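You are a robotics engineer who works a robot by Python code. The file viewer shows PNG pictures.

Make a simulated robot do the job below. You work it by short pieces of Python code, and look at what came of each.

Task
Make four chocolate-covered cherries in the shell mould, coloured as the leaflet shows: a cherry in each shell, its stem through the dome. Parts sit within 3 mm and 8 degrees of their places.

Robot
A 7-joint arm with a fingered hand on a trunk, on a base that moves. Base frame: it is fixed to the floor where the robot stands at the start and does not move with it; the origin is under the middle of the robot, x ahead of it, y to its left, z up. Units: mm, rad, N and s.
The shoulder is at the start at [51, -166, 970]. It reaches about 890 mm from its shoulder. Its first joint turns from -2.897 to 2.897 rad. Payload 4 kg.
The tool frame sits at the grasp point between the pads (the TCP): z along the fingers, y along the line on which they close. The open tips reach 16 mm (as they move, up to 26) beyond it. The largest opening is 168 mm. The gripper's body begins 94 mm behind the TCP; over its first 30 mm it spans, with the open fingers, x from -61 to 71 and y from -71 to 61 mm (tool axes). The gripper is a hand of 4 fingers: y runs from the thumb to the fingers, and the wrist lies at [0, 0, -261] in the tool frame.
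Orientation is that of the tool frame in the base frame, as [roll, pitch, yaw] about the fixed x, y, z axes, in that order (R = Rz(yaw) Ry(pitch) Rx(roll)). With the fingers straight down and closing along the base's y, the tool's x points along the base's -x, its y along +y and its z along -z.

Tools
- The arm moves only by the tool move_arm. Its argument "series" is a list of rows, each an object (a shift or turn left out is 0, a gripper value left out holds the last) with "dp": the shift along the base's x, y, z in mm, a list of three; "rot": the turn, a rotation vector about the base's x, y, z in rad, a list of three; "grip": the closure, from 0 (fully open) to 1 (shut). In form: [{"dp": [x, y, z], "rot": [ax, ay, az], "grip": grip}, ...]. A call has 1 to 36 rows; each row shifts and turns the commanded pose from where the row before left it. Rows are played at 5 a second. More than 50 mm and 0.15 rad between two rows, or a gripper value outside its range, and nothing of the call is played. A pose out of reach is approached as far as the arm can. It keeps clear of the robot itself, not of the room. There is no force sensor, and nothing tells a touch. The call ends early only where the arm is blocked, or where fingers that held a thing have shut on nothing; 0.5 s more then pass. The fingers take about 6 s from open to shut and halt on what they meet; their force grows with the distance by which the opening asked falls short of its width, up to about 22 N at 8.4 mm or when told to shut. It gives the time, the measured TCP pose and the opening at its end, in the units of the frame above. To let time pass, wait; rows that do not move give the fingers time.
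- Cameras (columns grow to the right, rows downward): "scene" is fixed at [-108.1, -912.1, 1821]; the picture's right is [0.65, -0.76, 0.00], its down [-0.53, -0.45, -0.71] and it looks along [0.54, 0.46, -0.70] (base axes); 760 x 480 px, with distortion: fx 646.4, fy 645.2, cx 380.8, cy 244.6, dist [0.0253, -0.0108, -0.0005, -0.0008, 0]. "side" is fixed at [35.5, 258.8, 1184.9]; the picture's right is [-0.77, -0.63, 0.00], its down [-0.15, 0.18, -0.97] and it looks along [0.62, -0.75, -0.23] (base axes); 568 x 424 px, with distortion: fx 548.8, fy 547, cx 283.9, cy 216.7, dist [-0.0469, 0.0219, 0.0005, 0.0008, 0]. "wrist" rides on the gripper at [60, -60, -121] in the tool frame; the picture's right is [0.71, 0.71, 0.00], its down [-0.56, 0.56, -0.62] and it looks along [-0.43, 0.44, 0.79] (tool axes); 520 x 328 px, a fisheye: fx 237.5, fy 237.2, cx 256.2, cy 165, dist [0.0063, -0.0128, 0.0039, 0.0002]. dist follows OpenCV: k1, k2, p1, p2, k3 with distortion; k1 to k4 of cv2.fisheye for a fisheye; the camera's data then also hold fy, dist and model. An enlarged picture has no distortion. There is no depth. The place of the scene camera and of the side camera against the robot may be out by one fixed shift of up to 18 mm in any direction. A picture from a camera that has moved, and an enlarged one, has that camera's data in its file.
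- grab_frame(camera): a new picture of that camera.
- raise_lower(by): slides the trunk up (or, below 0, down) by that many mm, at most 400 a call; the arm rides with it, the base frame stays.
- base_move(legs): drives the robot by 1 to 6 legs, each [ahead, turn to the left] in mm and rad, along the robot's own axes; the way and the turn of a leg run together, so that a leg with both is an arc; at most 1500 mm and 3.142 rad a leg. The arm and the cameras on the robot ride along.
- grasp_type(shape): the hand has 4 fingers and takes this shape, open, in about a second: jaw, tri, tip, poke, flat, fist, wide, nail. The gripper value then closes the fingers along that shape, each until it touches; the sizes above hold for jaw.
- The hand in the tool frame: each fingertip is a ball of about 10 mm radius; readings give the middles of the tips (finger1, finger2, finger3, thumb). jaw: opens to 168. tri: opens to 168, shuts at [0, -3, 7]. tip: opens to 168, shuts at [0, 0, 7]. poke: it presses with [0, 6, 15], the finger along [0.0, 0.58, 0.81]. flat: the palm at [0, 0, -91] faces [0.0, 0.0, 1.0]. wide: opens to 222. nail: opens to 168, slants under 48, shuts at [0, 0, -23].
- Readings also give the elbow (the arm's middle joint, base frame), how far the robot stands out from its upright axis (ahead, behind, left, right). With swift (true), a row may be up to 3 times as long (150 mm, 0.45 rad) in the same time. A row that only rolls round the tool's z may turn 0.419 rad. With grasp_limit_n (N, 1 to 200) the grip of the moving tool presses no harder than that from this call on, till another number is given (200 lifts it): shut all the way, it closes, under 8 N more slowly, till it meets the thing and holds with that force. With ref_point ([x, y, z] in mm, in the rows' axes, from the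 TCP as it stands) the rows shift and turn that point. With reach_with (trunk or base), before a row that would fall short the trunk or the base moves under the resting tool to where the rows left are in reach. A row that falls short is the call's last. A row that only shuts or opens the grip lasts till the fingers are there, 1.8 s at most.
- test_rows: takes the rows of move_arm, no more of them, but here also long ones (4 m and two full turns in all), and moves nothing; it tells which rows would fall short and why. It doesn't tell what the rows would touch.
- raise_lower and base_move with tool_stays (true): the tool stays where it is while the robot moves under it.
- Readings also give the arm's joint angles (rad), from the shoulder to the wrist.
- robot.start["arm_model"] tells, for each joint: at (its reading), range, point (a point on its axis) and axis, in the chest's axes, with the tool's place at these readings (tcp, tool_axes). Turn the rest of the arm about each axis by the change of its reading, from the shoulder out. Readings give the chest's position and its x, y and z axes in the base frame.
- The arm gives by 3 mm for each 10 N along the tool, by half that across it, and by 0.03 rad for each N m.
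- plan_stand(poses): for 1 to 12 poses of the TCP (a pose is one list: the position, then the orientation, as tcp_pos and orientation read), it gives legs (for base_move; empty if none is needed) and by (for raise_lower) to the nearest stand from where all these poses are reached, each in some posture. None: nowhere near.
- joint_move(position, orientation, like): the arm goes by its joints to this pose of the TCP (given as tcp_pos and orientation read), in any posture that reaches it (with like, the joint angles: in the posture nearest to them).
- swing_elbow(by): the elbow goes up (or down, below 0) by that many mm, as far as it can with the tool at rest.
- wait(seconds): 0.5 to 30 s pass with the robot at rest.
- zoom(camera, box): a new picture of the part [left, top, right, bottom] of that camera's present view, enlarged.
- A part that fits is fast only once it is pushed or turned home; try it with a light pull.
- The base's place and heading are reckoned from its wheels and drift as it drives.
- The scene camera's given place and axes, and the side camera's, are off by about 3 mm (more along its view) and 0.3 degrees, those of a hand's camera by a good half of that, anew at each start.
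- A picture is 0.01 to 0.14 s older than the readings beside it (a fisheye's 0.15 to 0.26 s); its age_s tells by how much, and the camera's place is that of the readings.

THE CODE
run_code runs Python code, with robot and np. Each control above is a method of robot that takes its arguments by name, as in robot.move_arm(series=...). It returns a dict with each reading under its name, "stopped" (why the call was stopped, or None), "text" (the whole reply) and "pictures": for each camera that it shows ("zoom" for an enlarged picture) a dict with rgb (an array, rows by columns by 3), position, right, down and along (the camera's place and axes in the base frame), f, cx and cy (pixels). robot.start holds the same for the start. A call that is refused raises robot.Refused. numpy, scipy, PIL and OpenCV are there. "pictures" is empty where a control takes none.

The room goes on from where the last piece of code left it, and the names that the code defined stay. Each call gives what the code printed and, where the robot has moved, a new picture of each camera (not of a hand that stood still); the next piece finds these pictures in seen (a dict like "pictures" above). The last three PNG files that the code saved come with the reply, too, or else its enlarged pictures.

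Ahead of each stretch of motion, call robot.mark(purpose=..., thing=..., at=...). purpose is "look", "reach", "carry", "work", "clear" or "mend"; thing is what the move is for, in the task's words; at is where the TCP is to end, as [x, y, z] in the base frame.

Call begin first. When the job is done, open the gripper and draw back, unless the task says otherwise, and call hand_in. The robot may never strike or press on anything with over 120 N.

Request:
begin()

```text
The code runs in /workdir/runs/start0.
t: 0.0
tcp_pos: [213.6, -284.5, 1079.9]
orientation: [3.141, 0.0, 3.14]
width: 168.1
shape: jaw
fingertips: [[92.7, 0.1, 7.6], [-0.2, 93.5, 6.7], [-92.9, 0.2, 7.3], [-0.4, -93.3, 7.6]]
joint angles: [1.623, -0.733, -0.412, 1.984, -0.752, 1.571, -1.709]
elbow: [5.5, -111.8, 1301.7]
trunk travel left (down, up): [-534.0, 56.0]
robot x, y, heading: [1.1, -0.5, 0.002]
stands out: [318.0, 255.0, 267.0, 389.0]
chest position: [0.1, -0.2, 1049.8]
chest axes: [[1.0, 0.0, 0.0], [0.0, 1.0, 0.0001], [0.0, -0.0001, 1.0]]
at 0 s; pictures: scene, wrist, side
```

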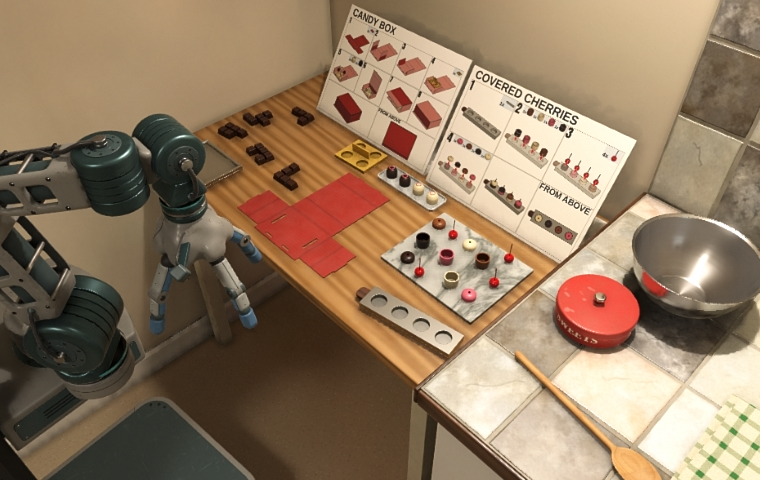

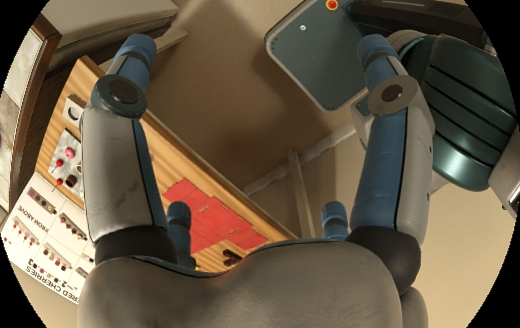

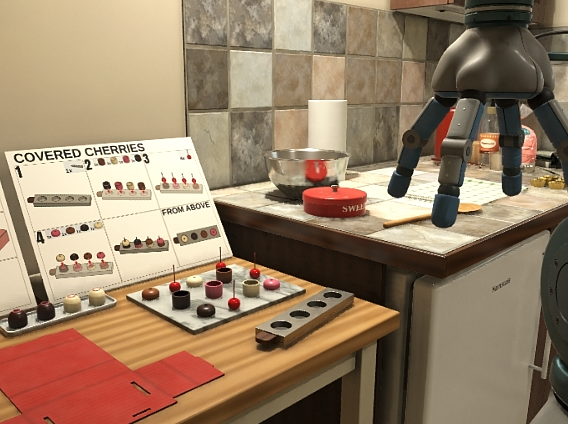

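```python
from PIL import Image
import cv2
print({k:v for k,v in robot.start.items() if k not in('pictures','text')})
for k,p in robot.start['pictures'].items(): print(k,{a:b for a,b in p.items() if a!='rgb'})
def Z(cam,box,name=None):
    r=robot.zoom(camera=cam,box=box); p=r['pictures']['zoom']
    if name: Image.fromarray(p['rgb']).save(name)
    return p
a=Z('scene',[430,55,640,265],'a.png');print(a['rgb'].shape,{k:b for k,b in a.items() if k!='rgb'})
b=Z('side',[0,130,240,310],'b.png')
c=Z('scene',[345,200,545,360],'c.png')
```

```text
{'stopped': None, 't': 0.0, 'tcp_pos': [213.6, -284.5, 1079.9], 'orientation': [3.141, 0.0, 3.14], 'width': 168.1, 'shape': 'jaw', 'fingertips': [[92.7, 0.1, 7.6], [-0.2, 93.5, 6.7], [-92.9, 0.2, 7.3], [-0.4, -93.3, 7.6]], 'joint angles': [1.623, -0.733, -0.412, 1.984, -0.752, 1.571, -1.709], 'elbow': [5.5, -111.8, 1301.7], 'trunk travel left (down, up)': [-534.0, 56.0], 'robot x, y, heading': [1.1, -0.5, 0.002], 'stands out': [318.0, 255.0, 267.0, 389.0], 'chest position': [0.1, -0.2, 1049.8], 'chest axes': [[1.0, 0.0, 0.0], [0.0, 1.0, 0.0001], [0.0, -0.0001, 1.0]], 'arm_model': {'at': [1.62316, -0.73356, -0.41172, 1.98357, -0.75224, 1.56992, -1.70815], 'range': [[-2.86234, 2.86234], [-2.35619, 2.35619], [-1.46608, 2.05949], [0.03491, 2.56563], [-1.46608, 1.46608], [-2.00713, 2.00713], [-3.00197, 3.00197]], 'point': [[60.0, 0.0, -159.7], [51.4, -165.7, -79.7], [51.4, -165.7, 0.1], [6.0, -109.8, 254.8], [139.2, -274.1, 290.5], [213.4, -284.3, 290.5], [213.4, -284.3, 220.5]], 'axis': [[0.0, -0.0001, -1.0], [0.0, -0.0001, -1.0], [0.7768, 0.6298, -0.0001], [0.7768, 0.6298, -0.0001], [-0.0007, 0.0007, -1.0], [0.1369, 0.9906, 0.0006], [0.0002, 0.0006, -1.0]], 'slides': [False, False, False, False, False, False, False], 'tcp': [213.5, -284.2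, 29.7], 'tool_axes': [[-1.0, -0.0001, -0.0002], [-0.0001, 1.0, 0.0006], [0.0002, 0.0006, -1.0]]}}
scene {'position': array([-108.1, -912.1, 1821. ]), 'right': array([ 0.6474, -0.7622,  0.    ]), 'down': array([-0.5338, -0.4533, -0.7138]), 'along': array([ 0.5441,  0.4621, -0.7003]), 'f': 646.4, 'cx': 380.8, 'cy': 244.6, 'fy': 645.2, 'dist': array([ 0.0253, -0.0108, -0.0005, -0.0008,  0.    ]), 'model': 'radial', 'age_s': 0.096}
wrist {'position': array([ 152.4, -344.4, 1201.2]), 'right': array([-0.707 ,  0.7072,  0.001 ]), 'down': array([0.5579, 0.5568, 0.6153]), 'along': array([ 0.4346,  0.4356, -0.7883]), 'f': 237.5, 'cx': 256.2, 'cy': 165.0, 'fy': 237.2, 'dist': array([ 0.0063, -0.0128,  0.0039,  0.0002]), 'model': 'fisheye', 'age_s': 0.222}
side {'position': array([  35.5,  258.8, 1184.9]), 'right': array([-0.7743, -0.6328,  0.    ]), 'down': array([-0.1457,  0.1783, -0.9731]), 'along': array([ 0.6158, -0.7535, -0.2302]), 'f': 548.8, 'cx': 283.9, 'cy': 216.7, 'fy': 547.0, 'dist': array([-0.0469,  0.0219,  0.0005,  0.0008,  0.    ]), 'model': 'radial', 'age_s': 0.074}
(479, 760, 3) {'position': array([-108.1, -912.1, 1821. ]), 'right': array([ 0.6474, -0.7622,  0.    ]), 'down': array([-0.5338, -0.4533, -0.7138]), 'along': array([ 0.5441,  0.4621, -0.7003]), 'f': 1474.8, 'cx': 29.0, 'cy': 432.2, 'age_s': 0.096}
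at 0 s; pictures: a.png, b.png, c.png
```

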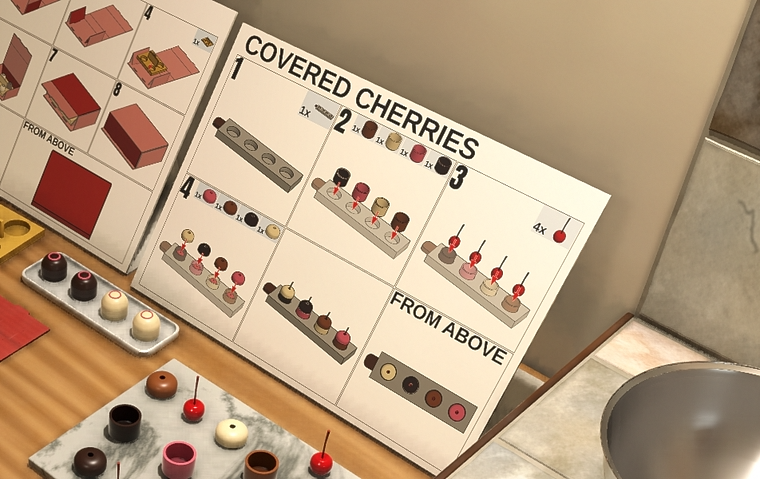

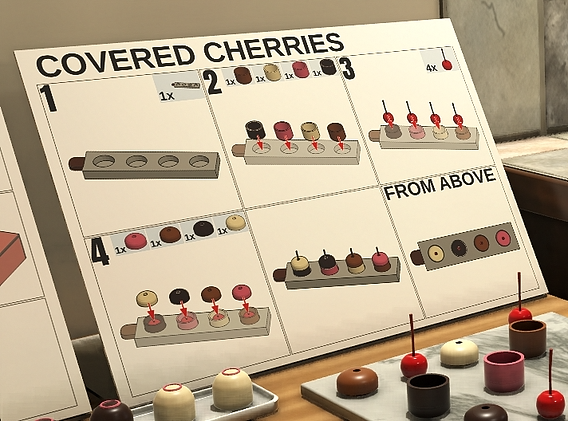

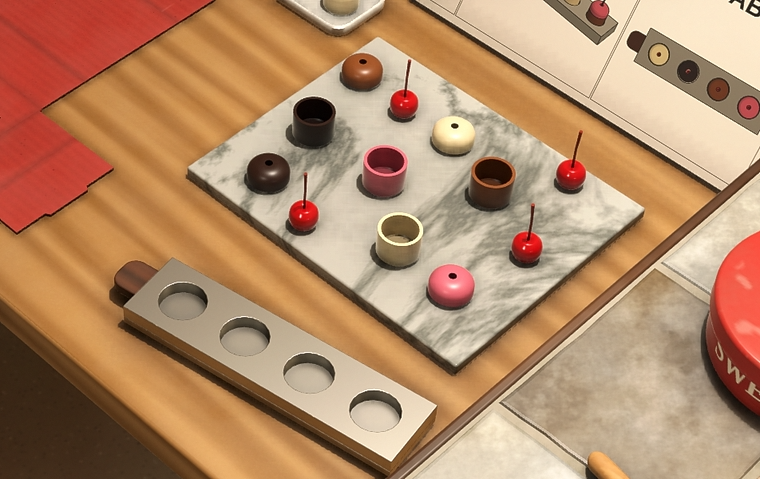

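```python
a=Z('scene',[490,95,620,205],'a.png')
b=Z('scene',[432,128,590,250],'b.png')
c=Z('side',[85,145,215,275],'c.png')
```

```text
at 0 s; pictures: a.png, b.png, c.png
```

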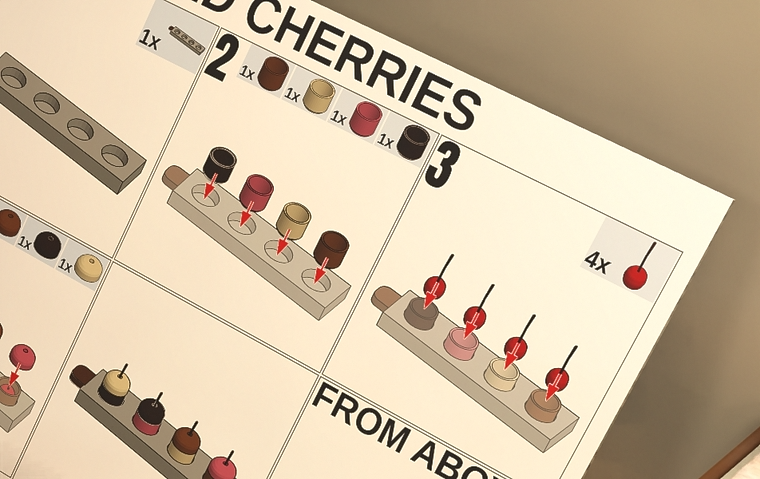

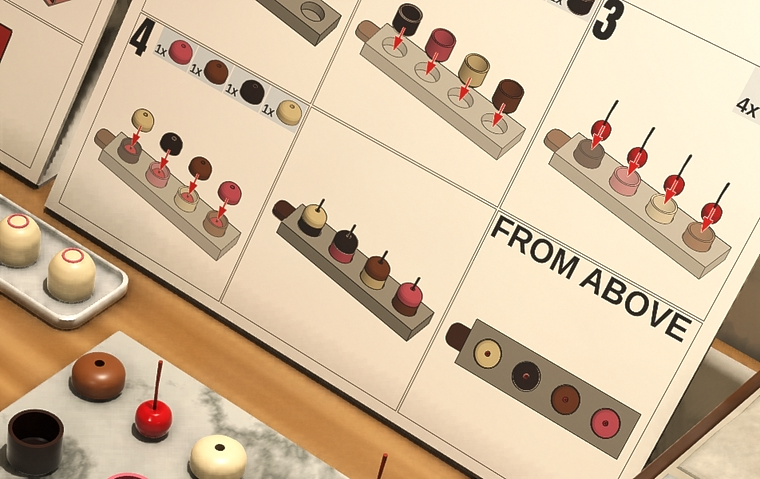

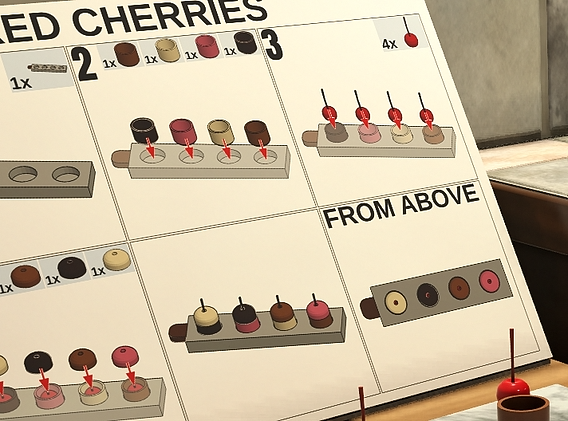

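```python
S1=Z('scene',[392,205,524,305],'a.png')
D1=Z('side',[130,245,290,335],'b.png')
D2=Z('side',[250,280,360,355],'c.png')
S2=Z('scene',[345,280,475,360])
for p in (S1,D1,D2,S2): print(p['f'],p['cx'],p['cy'],p['rgb'].shape)
```

```text
3091.4 11.1 189.5 (479, 760, 3)
1936.1 546.3 -50.1 (421, 568, 3)
2824.7 175.0 -311.2 (421, 568, 3)
3778.8 209.2 -202.1 (479, 760, 3)
at 0 s; pictures: a.png, b.png, c.png
```

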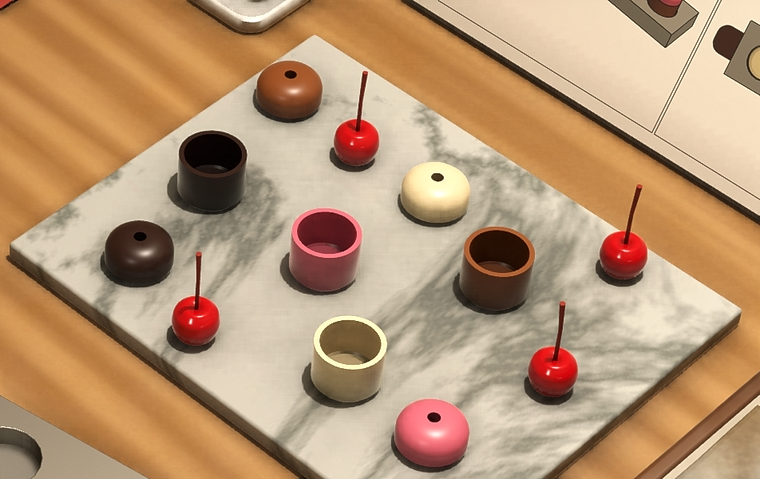

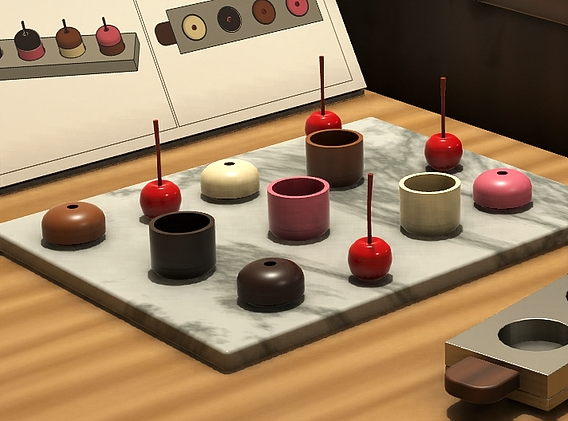

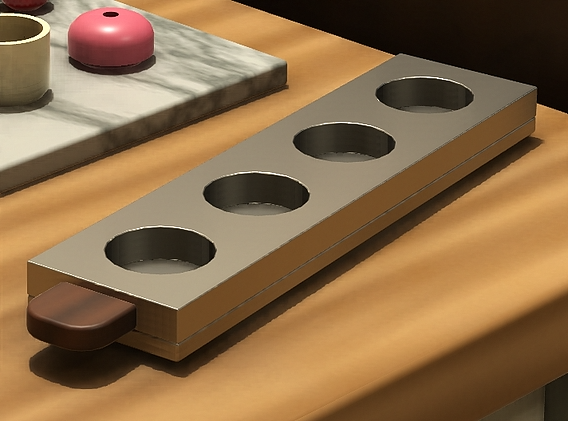

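```python
def ray(p,u,v):
    if 'dist' in p:
        K=np.array([[p['f'],0,p['cx']],[0,p['fy'],p['cy']],[0,0,1.]])
        pt=np.array([[[u,v]]],float)
        x,y=(cv2.fisheye.undistortPoints(pt,K,np.array(p['dist'])) if p['model']=='fisheye' else cv2.undistortPoints(pt,K,np.array(p['dist'])))[0,0]
    else: x,y=(u-p['cx'])/p['f'],(v-p['cy'])/p['f']
    d=x*np.array(p['right'])+y*np.array(p['down'])+np.array(p['along'])
    return np.array(p['position'],float),d/np.linalg.norm(d)
def proj(p,X):
    X=np.atleast_2d(X)-np.array(p['position']); c=np.c_[X@p['right'],X@p['down'],X@p['along']]
    if 'dist' in p:
        K=np.array([[p['f'],0,p['cx']],[0,p['fy'],p['cy']],[0,0,1.]])
        if p['model']=='fisheye': return cv2.fisheye.projectPoints(c[None],np.zeros(3),np.zeros(3),K,np.array(p['dist']))[0][0]
        return cv2.projectPoints(c,np.zeros(3),np.zeros(3),K,np.array(p['dist']))[0][:,0]
    return np.c_[c[:,0]/c[:,2]*p['f']+p['cx'],c[:,1]/c[:,2]*p['f']+p['cy']]
def tri(*rs):
    A=np.zeros((3,3));b=np.zeros(3)
    for o,d in rs:
        M=np.eye(3)-np.outer(d,d);A+=M;b+=M@o
    X=np.linalg.solve(A,b)
    return X,[np.linalg.norm(np.cross(X-o,d)) for o,d in rs]
def onz(r,z): o,d=r; return o+d*(z-o[2])/d[2]
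np.set_printoptions(precision=2,suppress=True)
pts={'d_milk':((290.5,74.5),(72.5,206)),'d_white':((437.5,177),(229.5,163.5)),'d_dark':((140,236.5),(270,262.5)),'d_pink':((434,417.5),(502,173)),
's_dark':((213,152.5),(181.5,221)),'s_pink':((327,232.5),(298.5,186)),'s_milk':((499.5,252),(334.5,137.5)),'s_white':((350,343),(430.5,182.5)),
'c1top':((364.5,72.5),(156,121)),'c2top':((199,254),(371,174)),'c3top':((562.5,303),(443.5,78)),'c4top':((639.5,186),(321.5,57)),
'c1':((356.5,142.5),(160.5,199)),'c2':((196,320.5),(370,258.5)),'c3':((553,371.5),(443.5,151.5)),'c4':((624,255),(323.5,128)),
'slabA':((10,246),(226,353))}
for k,(a,b) in pts.items():
    print(k,*tri(ray(S1,*a),ray(D1,*b)))
Image.fromarray(S2['rgb']).save('a.png')
H1=Z('scene',[130,200,290,345],'b.png')
H2=Z('side',[370,90,568,240],'c.png')
```

```text
d_milk [ 808.89 -308.07  830.36] [np.float64(1.3766938366982302), np.float64(1.3766938366982087)]
d_white [ 795.85 -401.81  830.53] [np.float64(1.043062729627936), np.float64(1.0430627296276567)]
d_dark [ 677.41 -321.48  830.15] [np.float64(0.9241453413526024), np.float64(0.9241453413524195)]
d_pink [ 673.32 -484.9   830.23] [np.float64(0.5989868766446628), np.float64(0.5989868766445519)]
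s_dark [ 735.71 -317.56  837.73] [np.float64(1.0006462475241937), np.float64(1.000646247524564)]
s_pink [ 727.74 -388.21  837.56] [np.float64(0.8988037293556008), np.float64(0.8988037293555566)]
s_milk [ 767.83 -453.87  837.57] [np.float64(1.1072419192007397), np.float64(1.1072419192007508)]
s_white [ 679.66 -435.65  837.31] [np.float64(0.6937767934237502), np.float64(0.6937767934237319)]
c1top [ 798.38 -355.25  866.15] [np.float64(0.9591385299183098), np.float64(0.9591385299183252)]
c2top [ 656.83 -369.13  865.94] [np.float64(0.5567449753479422), np.float64(0.5567449753478799)]
c3top [ 733.29 -505.19  866.72] [np.float64(0.6100603548507749), np.float64(0.6100603548507112)]
c4top [ 815.97 -491.66  866.35] [np.float64(0.817445545053983), np.float64(0.817445545054101)]
c1 [ 797.69 -355.49  822.99] [np.float64(1.36295442406842), np.float64(1.362954424068334)]
c2 [ 658.31 -368.66  822.4 ] [np.float64(0.5541916400123983), np.float64(0.5541916400124884)]
c3 [ 734.6  -505.95  823.01] [np.float64(0.7104238767726049), np.float64(0.710423876772427)]
c4 [ 815.21 -491.18  823.35] [np.float64(1.051612331308763), np.float64(1.0516123313088015)]
slabA [ 649.36 -268.46  811.26] [np.float64(1.204606315529105), np.float64(1.2046063155291578)]
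at 0 s; pictures: a.png, b.png, c.png
```

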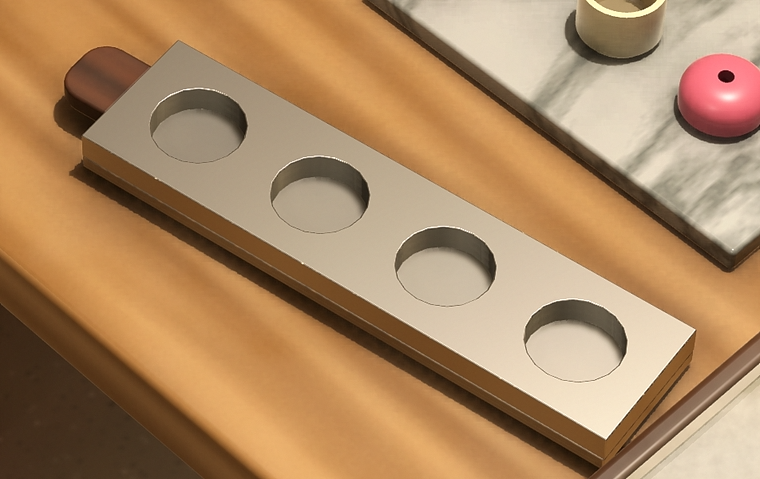

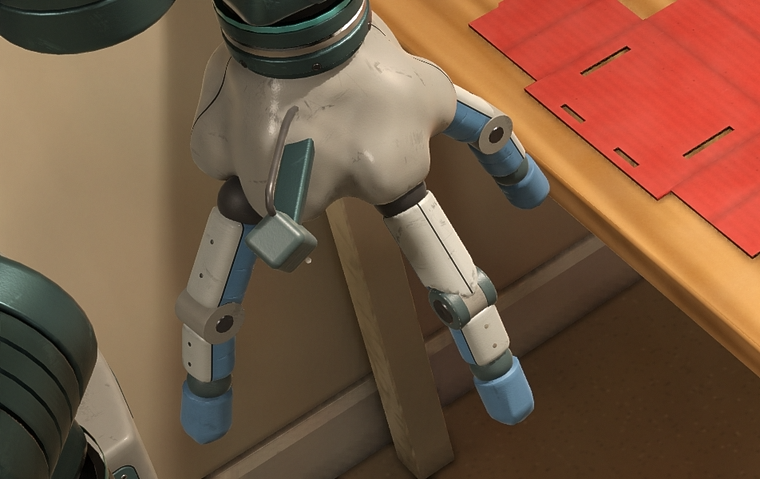

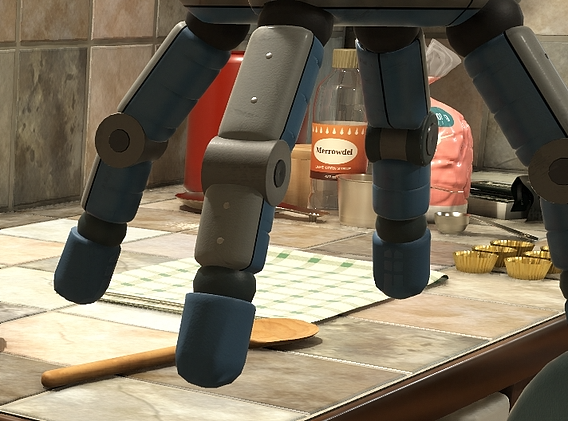

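```python
from scipy.spatial.transform import Rotation as Rot
mp={'h1':((198.5,125),(160.5,250)),'h2':((320.5,194),(256.5,193)),'h3':((445.5,266),(344,142)),'h4':((576,340),(424.5,94.5)),
'mA':((179,40),(27.5,261)),'mB':((83,136.5),(177.5,309)),'mC':((606,439),(537,87)),'mD':((695.5,330.5),(399,54))}
for k,(a,b) in mp.items(): print(k,*tri(ray(S2,*a),ray(D2,*b)))
sc=robot.start['pictures']['scene'];sd=robot.start['pictures']['side']
print('counter corner',tri(ray(sc,416,388),ray(sd,446,257)))
print('counter back',tri(ray(sc,648,193),ray(sd,213,199)))
print('leaf TR',tri(ray(sc,636,140),ray(sd,189,137)),'TL',tri(ray(sc,476,65),ray(sd,5,151)))
for uv in [(415,383),(205,195),(195,133),(430,184),(558,262)]: print(uv,onz(ray(sc,*uv),803))
print(onz(ray(sd,399,313),803))
def Rm(o): return Rot.from_euler('xyz',o).as_matrix()
def tips(r): return np.array(r['tcp_pos'])+np.array(r['fingertips'])@Rm(r['orientation']).T
def overlay(p,X,rad,name,sc_=2):
    im=cv2.resize(p['rgb'],None,fx=sc_,fy=sc_,interpolation=cv2.INTER_CUBIC)
    for x in np.atleast_2d(X):
        uv=(proj(p,x)[0]+.5)*sc_-.5; rr=rad*p['f']/((x-p['position'])@p['along'])*sc_
        cv2.circle(im,tuple(int(round(t*16)) for t in uv),int(rr*16),(0,255,0),1,cv2.LINE_AA,4)
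    Image.fromarray(im).save(name)
overlay(H1,tips(robot.start),10,'a.png',1);overlay(H2,tips(robot.start),10,'b.png',1)
Z('scene',[0,180,480,480],'c.png');
```

```text
h1 [ 542.53 -354.64  821.44] [np.float64(0.0030349910906696306), np.float64(0.0030349910905282306)]
h2 [ 545.78 -406.57  821.71] [np.float64(0.015082967922449418), np.float64(0.015082967922471964)]
h3 [ 548.79 -458.16  821.75] [np.float64(0.03219943180491928), np.float64(0.03219943180491776)]
h4 [ 551.94 -510.02  822.01] [np.float64(0.014595310534170845), np.float64(0.014595310534291413)]
mA [ 568.53 -323.45  821.22] [np.float64(0.20481736792506436), np.float64(0.2048173679248992)]
mB [ 513.22 -327.16  821.  ] [np.float64(0.23332916341913973), np.float64(0.23332916341917226)]
mC [ 525.89 -541.07  822.  ] [np.float64(0.2546080404133368), np.float64(0.2546080404132871)]
mD [ 581.39 -537.41  821.59] [np.float64(0.38841732095267534), np.float64(0.38841732095261655)]
counter corner (array([ 375.44, -575.32,  914.49]), [np.float64(2.5653189633785085), np.float64(2.5653189633786426)])
counter back (array([1041.45, -668.76,  928.12]), [np.float64(22.04133941908493), np.float64(22.04133941908489)])
leaf TR (array([1032.22, -608.25, 1069.41]), [np.float64(2.0773544996504523), np.float64(2.077354499650694)]) TL (array([1075.6 , -195.89, 1069.51]), [np.float64(3.1701805434140296), np.float64(3.1701805434141654)])
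(415, 383) [ 445.38 -524.82  803.  ]
(205, 195) [537.49 197.35 803.  ]
(195, 133) [686.65 425.49 803.  ]
(430, 184) [ 926.29 -194.11  803.  ]
(558, 262) [ 892.1  -570.89  803.  ]
[ 441.42 -553.58  803.  ]
at 0 s; pictures: a.png, b.png, c.png
```

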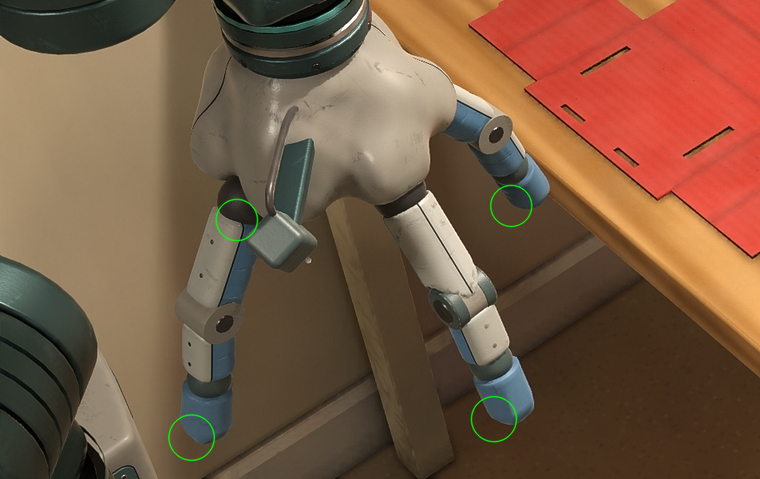

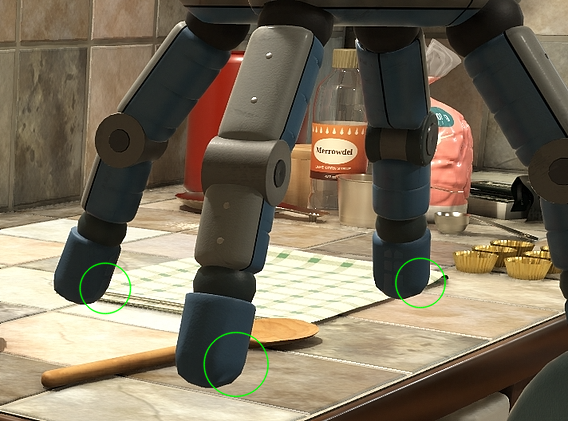

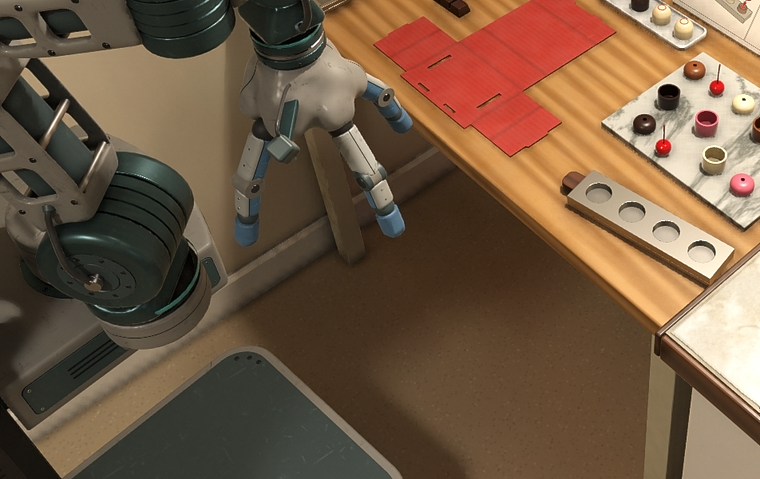

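```python
print('leg',onz(ray(sc,224,346),0), 'base corners',[onz(ray(sc,162,398),z) for z in (200,250,300)],[onz(ray(sc,252,476),z) for z in (200,250,300)])
print('counter',onz(ray(sc,416,388),914),onz(ray(sc,648,193),914))
def ori(phi): return [np.pi,0,float((np.pi+np.radians(phi)+np.pi)%(2*np.pi)-np.pi)]
poses=[[808,-491,850]+ori(-30),[802,-308,820]+ori(-30),[535,-354,830]+ori(-30),[545,-510,830]+ori(-30),[808,-491,920]+ori(-30),[535,-354,930]+ori(-30)]
print(robot.plan_stand(poses=poses)['text'])
AM=robot.start['arm_model']
def fk(q,full=False):
    T=np.eye(4);P=[]
    for i in range(7):
        a=np.array(AM['axis'][i]);p=np.array(AM['point'][i]);P.append(T[:3,:3]@p+T[:3,3])
        R=Rot.from_rotvec(a/np.linalg.norm(a)*(q[i]-AM['at'][i])).as_matrix()
        M=np.eye(4);M[:3,:3]=R;M[:3,3]=p-R@p;T=T@M
    pos=T[:3,:3]@np.array(AM['tcp'])+T[:3,3];R=T[:3,:3]@np.array(AM['tool_axes']).T
    return (pos,R,np.array(P)) if full else (pos,R)
print(fk(np.zeros(7),True))
print(fk([0,0,1.4,0.3,0,1.44,0],True))
```

```text
leg [572.83 377.94   0.  ] base corners [array([264.01, 228.19, 200.  ]), array([252.54, 193.02, 250.  ]), array([241.06, 157.85, 300.  ])] [array([ 273.55, -146.37,  200.  ]), array([ 261.78, -169.99,  250.  ]), array([ 250.01, -193.61,  300.  ])]
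counter [ 378.57 -574.21  914.  ] [1094.73 -652.57  914.  ]
legs: [[0.0, -0.927], [375.0, 0.0], [0.0, 1.45]]
by: 0.0
(array([225.94,   0.05, 809.49]), array([[ 0., -1., -0.],
       [ 1.,  0.,  0.],
       [-0., -0.,  1.]]), array([[  60.  ,    0.  , -159.7 ],
       [ 225.93,    0.09,  -79.72],
       [ 225.94,    0.1 ,    0.08],
       [ 261.89,    0.05,  262.32],
       [ 225.98,    0.06,  473.79],
       [ 225.92,    0.13,  548.69],
       [ 225.93,    0.09,  618.69]]))
(array([ 779.48,   -0.05, -252.81]), array([[-0.,  1.,  0.],
       [ 1.,  0., -0.],
       [-0.,  0., -1.]]), array([[  60.  ,    0.  , -159.7 ],
       [ 225.93,    0.09,  -79.72],
       [ 225.94,    0.1 ,    0.08],
       [ 490.46,    0.03,    9.23],
       [ 704.8 ,    0.04,   17.58],
       [ 779.08,    0.09,    7.99],
       [ 779.19,    0.04,  -62.01]]))
at 0 s; pictures: scene, wrist, side
```

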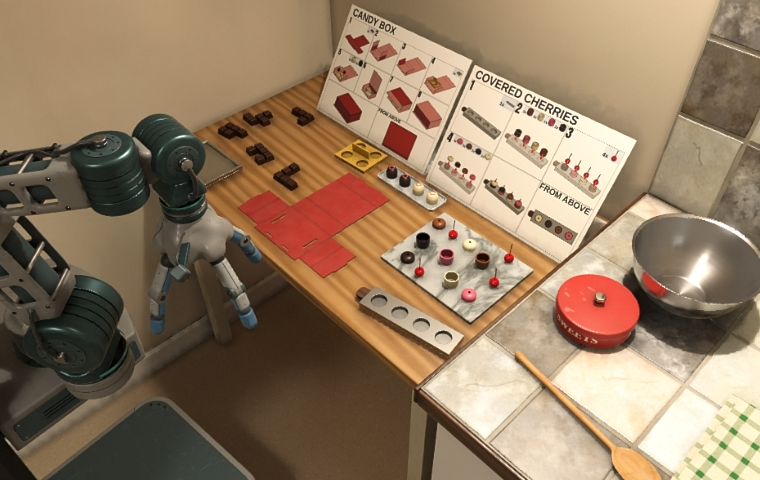

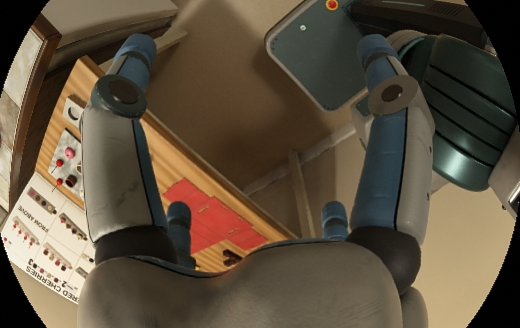

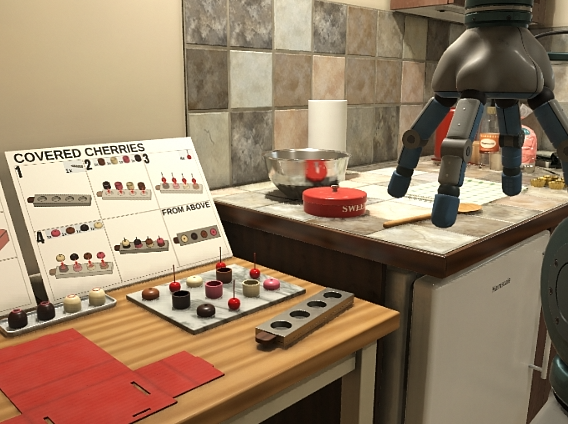

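```python
def ZX(cam,X,half,name=None,base=None):
    p0=base if base is not None else seen[cam]
    u,v=proj(p0,np.array(X,float))[0];h,w=p0['rgb'].shape[:2]
    hw=half*p0['f']/np.linalg.norm(np.array(X)-p0['position'])
    return Z(cam,[int(max(0,u-hw*w/h)),int(max(0,v-hw)),int(min(w,u+hw*w/h+1)),int(min(h,v+hw+1))],name)
P0={k:tri(ray(S1,*a),ray(D1,*b))[0] for k,(a,b) in pts.items()}
P0.update({k:tri(ray(S2,*a),ray(D2,*b))[0] for k,(a,b) in mp.items()})
A=ZX('side',[668,-345,835],42,'a.png');B=ZX('side',[678,-458,830],40,'b.png');C=ZX('scene',[678,-458,825],42,'c.png')
for p,X in ((A,P0['c2']),(A,P0['d_dark']),(B,P0['s_white']),(C,P0['s_white']),(C,P0['d_pink']),(S2,P0['h2'])): print(((X-p['position'])@p['along'])/p['f'])
```

```text
0.20520225845605522
0.19961820317465442
0.19182420005758957
0.18146925756338628
0.17858678388608903
0.3411625664741473
at 0 s; pictures: a.png, b.png, c.png
```

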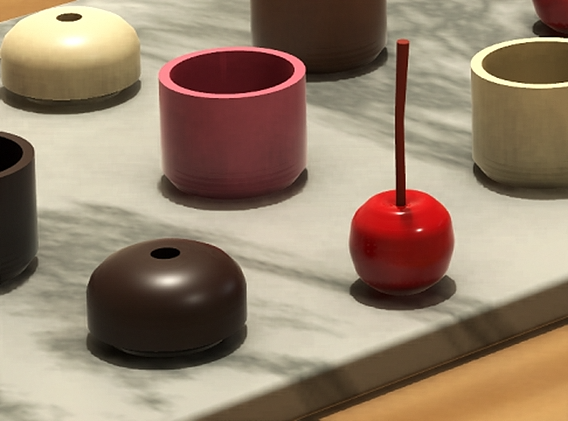

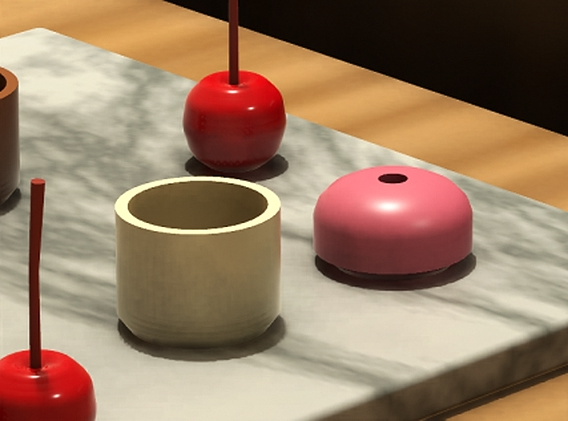

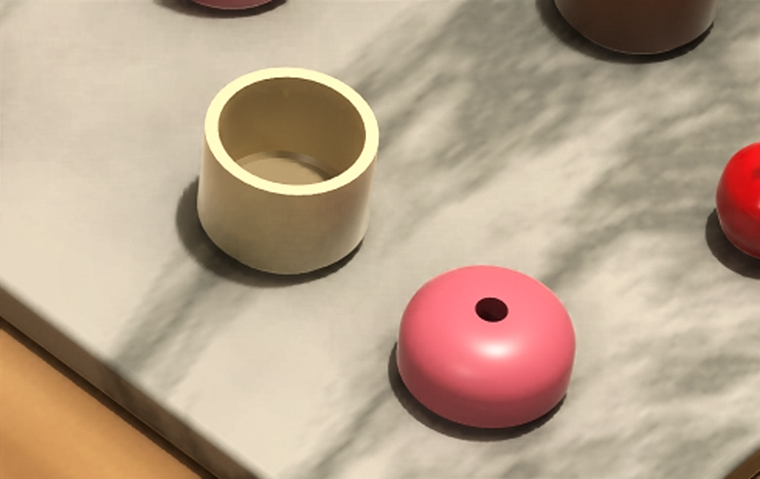

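```python
def x2d(r1,r2):
    t=np.linalg.solve(np.c_[r1[1][:2],-r2[1][:2]],(r2[0]-r1[0])[:2]);return (r1[0]+t[0]*r1[1])[:2]
for a in (409,422,436):
    for b in (360,376): print(a,b,x2d(ray(sc,a,440),ray(sd,b,385)))
Z('side',[230,250,568,424],'a.png');Z('wrist',[0,0,330,200],'b.png');Z('wrist',[230,0,520,200],'c.png');
```

```text
409 360 [ 479.26 -495.03]
409 376 [ 456.56 -511.15]
422 360 [ 493.71 -519.59]
422 376 [ 469.73 -535.23]
436 360 [ 509.06 -545.66]
436 376 [ 483.68 -560.73]
at 0 s; pictures: a.png, b.png, c.png
```

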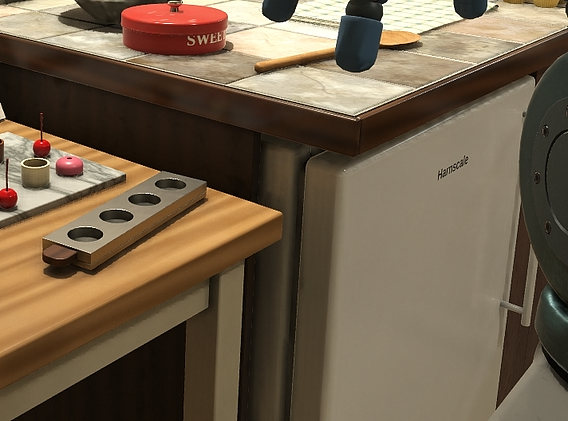

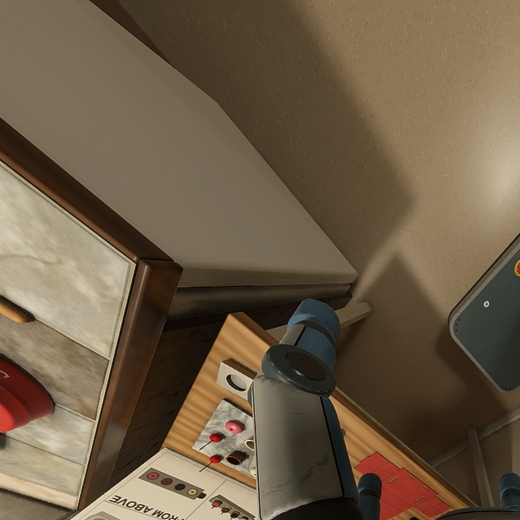

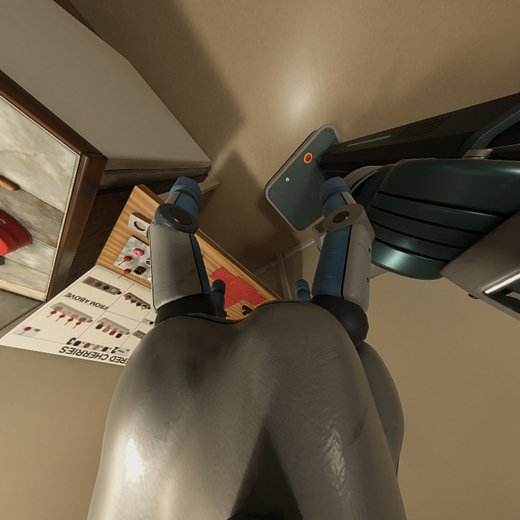

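```python
robot.mark(purpose='reach',thing='dark shell',at=[108,-604,1080])
r=robot.base_move(legs=[[0,-1.2],[303,0.4]]);print(r['text'])
```

```text
t: 5.1
tcp_pos: [100.7, -594.9, 1079.1]
orientation: [-3.142, 0.001, 2.339]
width: 168.1
shape: jaw
fingertips: [[92.7, 0.1, 7.6], [-0.2, 93.5, 6.7], [-92.9, 0.2, 7.3], [-0.4, -93.3, 7.6]]
joint angles: [1.628, -0.74, -0.408, 1.979, -0.756, 1.571, -1.702]
elbow: [83.9, -324.3, 1304.9]
trunk travel left (down, up): [-534.0, 56.0]
robot x, y, heading: [159.0, -245.2, -0.801]
stands out: [318.0, 262.0, 267.0, 390.0]
chest position: [156.3, -242.9, 1049.1]
chest axes: [[0.6955, -0.7185, 0.0006], [0.7185, 0.6955, 0.0], [-0.0004, 0.0004, 1.0]]
at 5 s; pictures: scene, wrist, side
```

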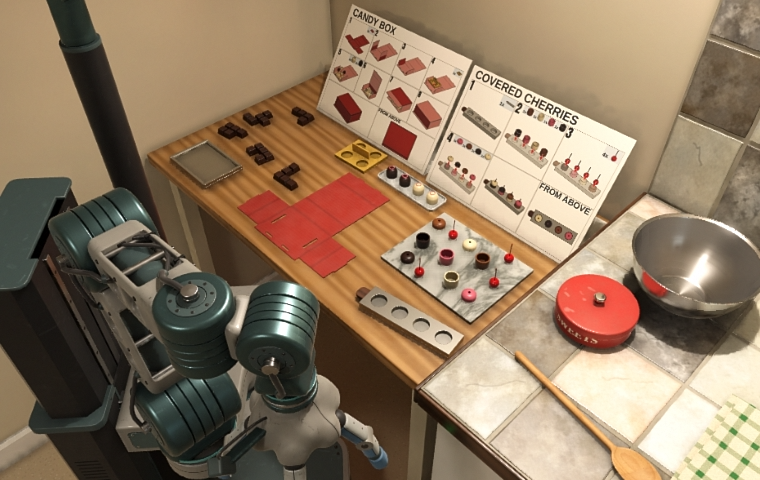

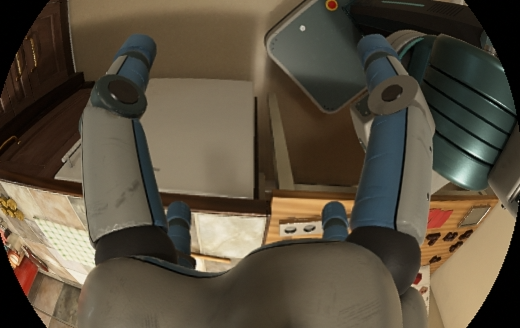

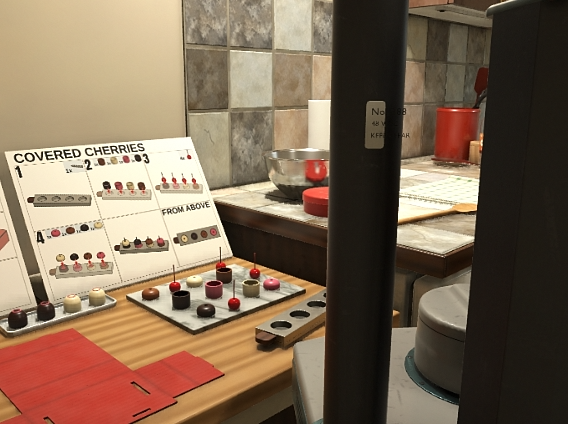

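```python
order=['s_dark','s_pink','s_white','s_milk','c1','c2','c3','c4','d_white','d_dark','d_milk','d_pink']
for i,k in enumerate(order):
    out=[]
    for phi in (-60,-50,-40,-30,-20,-10,0):
        m=99
        for j in range(4):
            a=np.radians(phi+90*j);t=P0[k][:2]+32*np.array([np.cos(a),np.sin(a)])
            for o in order[i+1:]: m=min(m,np.linalg.norm(t-P0[o][:2])-10-(11 if o[0]=='c' else 16))
        out.append(round(m))
    print(k,out)
last=r
cmd={'p':np.array(r['tcp_pos'],float),'R':Rm(r['orientation']),'g':0.0}
def Rd(phi): return Rm(ori(phi))
def mkrows(way,R=None,g=None,vmax=40,acc=9,blend=25,rspan=(0,1),gat=0.0,vend=None):
    W=[cmd['p']]+[np.array(w,float) for w in way];P=[W[0]]
    for i in range(1,len(W)-1):
        a,b,c=W[i-1],W[i],W[i+1];la,lc=np.linalg.norm(a-b),np.linalg.norm(c-b)
        bl=blend[i-1] if hasattr(blend,'__len__') else blend
        p0=b+(a-b)/la*min(bl,la*(.9 if i==1 else .5));p2=b+(c-b)/lc*min(bl,lc*(.9 if i==len(W)-2 else .5))
        for t in np.linspace(0,1,15): P.append((1-t)**2*p0+2*t*(1-t)*b+t*t*p2)
    P.append(W[-1]);P=np.array(P);s=np.r_[0,np.cumsum(np.linalg.norm(np.diff(P,axis=0),axis=1))];L=s[-1]
    R=cmd['R'] if R is None else R
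    rv=Rot.from_matrix(R@cmd['R'].T).as_rotvec()
    n=1
    while True:
        k=np.arange(n);v=np.minimum(vmax,np.minimum(acc*(k+.7),(vend or acc)*(n-k-.3)))
        ss=np.r_[0,np.cumsum(v)]/v.sum();f=np.clip((ss-rspan[0])/(rspan[1]-rspan[0]),0,1)
        if v.sum()>=L and np.diff(f).max()*np.linalg.norm(rv)<.145: break
        n+=1
    Q=np.c_[[np.interp(ss*L,s,P[:,j]) for j in range(3)]].T
    rows=[]
    for i in range(n):
        row={'dp':(Q[i+1]-Q[i]).tolist(),'rot':(rv*(f[i+1]-f[i])).tolist()}
        if g is not None and ss[i+1]>=gat: row['grip']=float(g)
        rows.append(row)
    return rows,W[-1],R
def show(r):
    print('t',r['t'],'tcp',r['tcp_pos'],'cmd',cmd['p'],'ori',r['orientation'],'w',r['width'],'stopped',r['stopped']);print(' tips',r['fingertips'],'\n q',r['joint angles'],'chest',r['chest position'])
def go(way,R=None,g=None,lim=None,**kw):
    global last
    rows,p,R=mkrows(way,R,g,**kw)
    last=robot.move_arm(series=rows,**({'grasp_limit_n':lim} if lim else {}))
    cmd['p']=p;cmd['R']=R
    if g is not None: cmd['g']=g
    show(last)
    if last['stopped']: print(last['text']); raise RuntimeError('stopped')
    return last
def gw(w): return 1-w/168
rows,_,_=mkrows([[330,-540,1060],[722,-322,960],[729,-318,895]],Rd(-32),gw(46),blend=[150,60],vmax=45)
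print(len(rows));print(robot.test_rows(series=rows)['text'])
print(robot.test_rows(series=rows+[{'dp':[80,-175,30]},{'dp':[0,0,-80]},{'dp':[-270,135,80]},{'dp':[0,0,-90]},{'dp':[0,-160,0]}])['text'])
```

```text
s_dark [7, 12, 16, 11, 6, 2, 1]
s_pink [11, 10, 10, 12, 12, 11, 13]
s_white [5, 8, 3, -2, -6, -8, -8]
s_milk [10, 6, 3, 1, 2, 4, 8]
c1 [0, 4, -1, -6, -9, -11, -12]
c2 [6, 1, -3, -6, -7, -5, -2]
c3 [20, 15, 11, 8, 7, 8, 10]
c4 [36, 39, 43, 45, 41, 37, 35]
d_white [46, 48, 44, 40, 38, 37, 37]
d_dark [78, 81, 85, 82, 78, 76, 74]
d_milk [99, 99, 99, 99, 99, 99, 99]
d_pink [99, 99, 99, 99, 99, 99, 99]
22
every row is in reach
fingertips at the last pose, as now bent (base frame): [[650.0, -269.0, 889.0], [778.0, -239.0, 889.0], [808.0, -368.0, 888.0], [680.0, -397.0, 888.0]]
every row is in reach
fingertips at the last pose, as now bent (base frame): [[460.0, -469.0, 829.0], [588.0, -439.0, 829.0], [618.0, -568.0, 828.0], [490.0, -597.0, 828.0]]
at 5 s; pictures: scene, wrist, side
```

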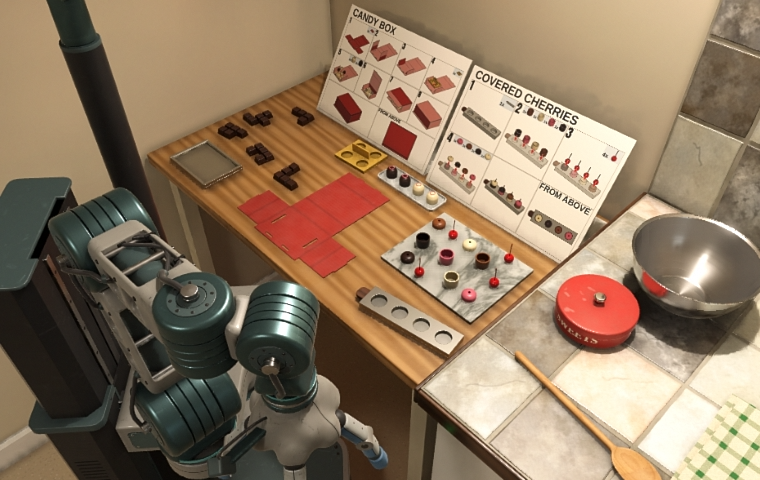

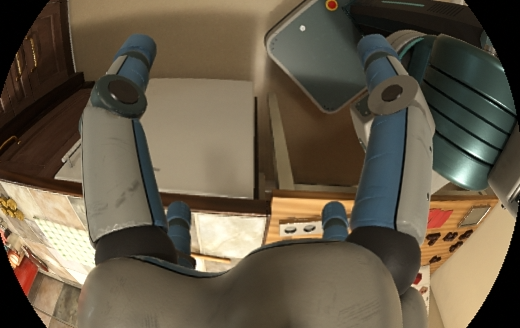

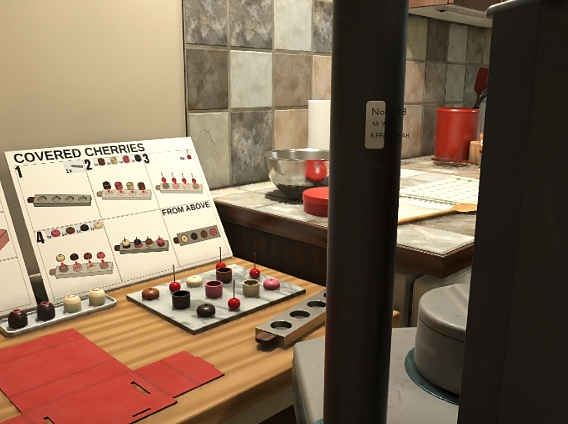

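```python
robot.mark(purpose='reach',thing='dark shell',at=[729,-318,838])
r=go([[330,-540,1060],[722,-322,960],[729,-318,895]],Rd(-32),gw(46),blend=[150,60],vmax=45)
def look(half=60,dz=-15,off=np.array([7,0,4.]),wbox=[206,110,306,210]):
    X=np.array(last['tcp_pos'])+off+[0,0,dz]
    a=ZX('scene',X,half,'a.png',sc);b=ZX('side',X,half,'b.png',sd);c=Z('wrist',wbox,'c.png');return a,b,c
A,B,C=look(65,-20,wbox=[176,70,336,230]);print(robot.grab_frame(camera='wrist')['text'])
```

```text
t 10.3 tcp [730.3, -319.3, 894.3] cmd [ 729. -318.  895.] ori [-3.141, 0.002, 2.579] w 44.9 stopped None
 tips [[33.2, -0.2, 6.8], [0.0, 32.2, 6.7], [-33.0, 0.5, 6.3], [-0.4, -31.8, 6.6]] 
 q [-0.051, -0.949, 0.469, 1.623, 0.002, 1.049, -0.813] chest [156.7, -243.6, 1049.8]
taken
at 10 s; pictures: scene, wrist, side, a.png, b.png, c.png
```

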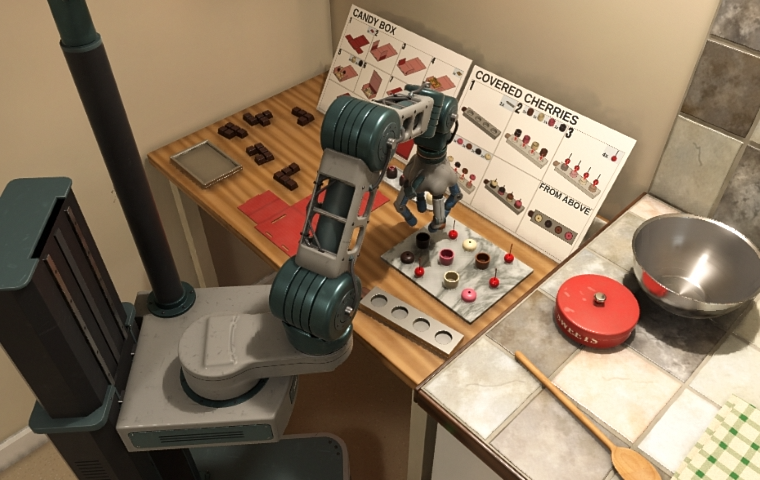

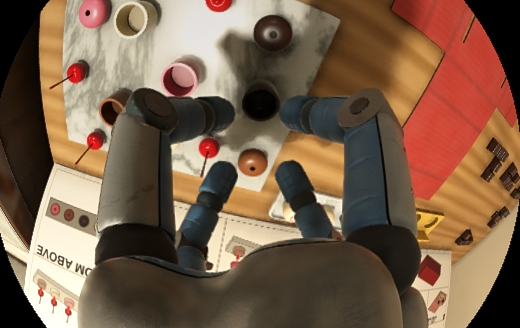

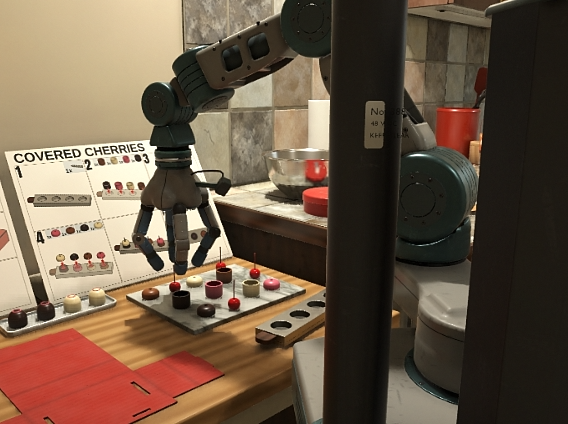

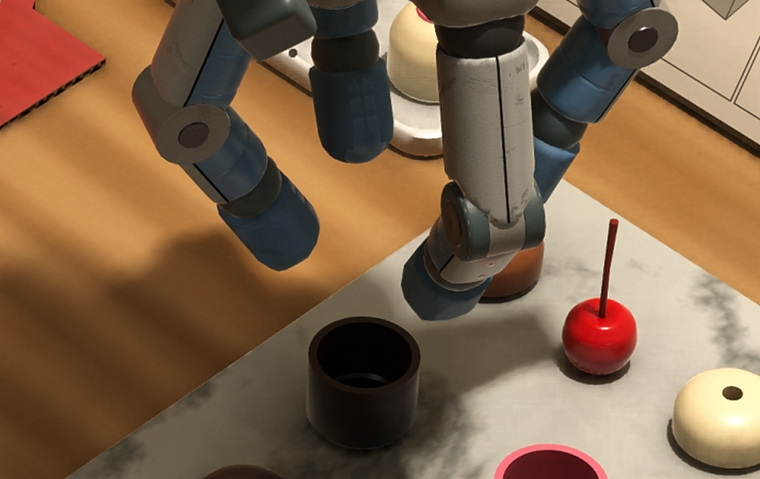

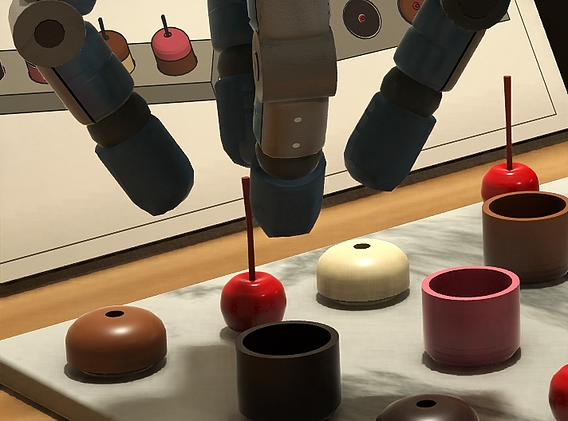

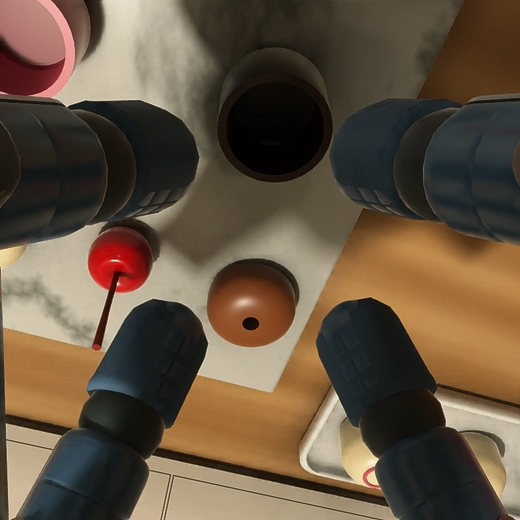

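```python
from scipy.ndimage import map_coordinates,gaussian_filter
from scipy.optimize import least_squares
A1,B1,C1,r1=A,B,C,r
Wa=Z('wrist',[70,0,170,70],'a.png');Wb=Z('wrist',[150,0,310,130],'b.png');Wc=Z('wrist',[40,55,140,175],'c.png')
print({k:v for k,v in Wa.items() if k!='rgb'});print({k:v for k,v in C1.items() if k!='rgb'})
```

```text
{'position': array([ 645.3, -337.6, 1017. ]), 'right': array([-0.22,  0.97, -0.  ]), 'down': array([0.77, 0.18, 0.62]), 'along': array([ 0.6 ,  0.14, -0.79]), 'f': 574.3, 'cx': 751.1, 'cy': 720.7, 'age_s': 0.214}
{'position': array([ 645.3, -337.6, 1017. ]), 'right': array([-0.22,  0.97, -0.  ]), 'down': array([0.77, 0.18, 0.62]), 'along': array([ 0.6 ,  0.14, -0.79]), 'f': 701.0, 'cx': 260.6, 'cy': 312.0, 'age_s': 0.214}
at 10 s; pictures: a.png, b.png, c.png
```

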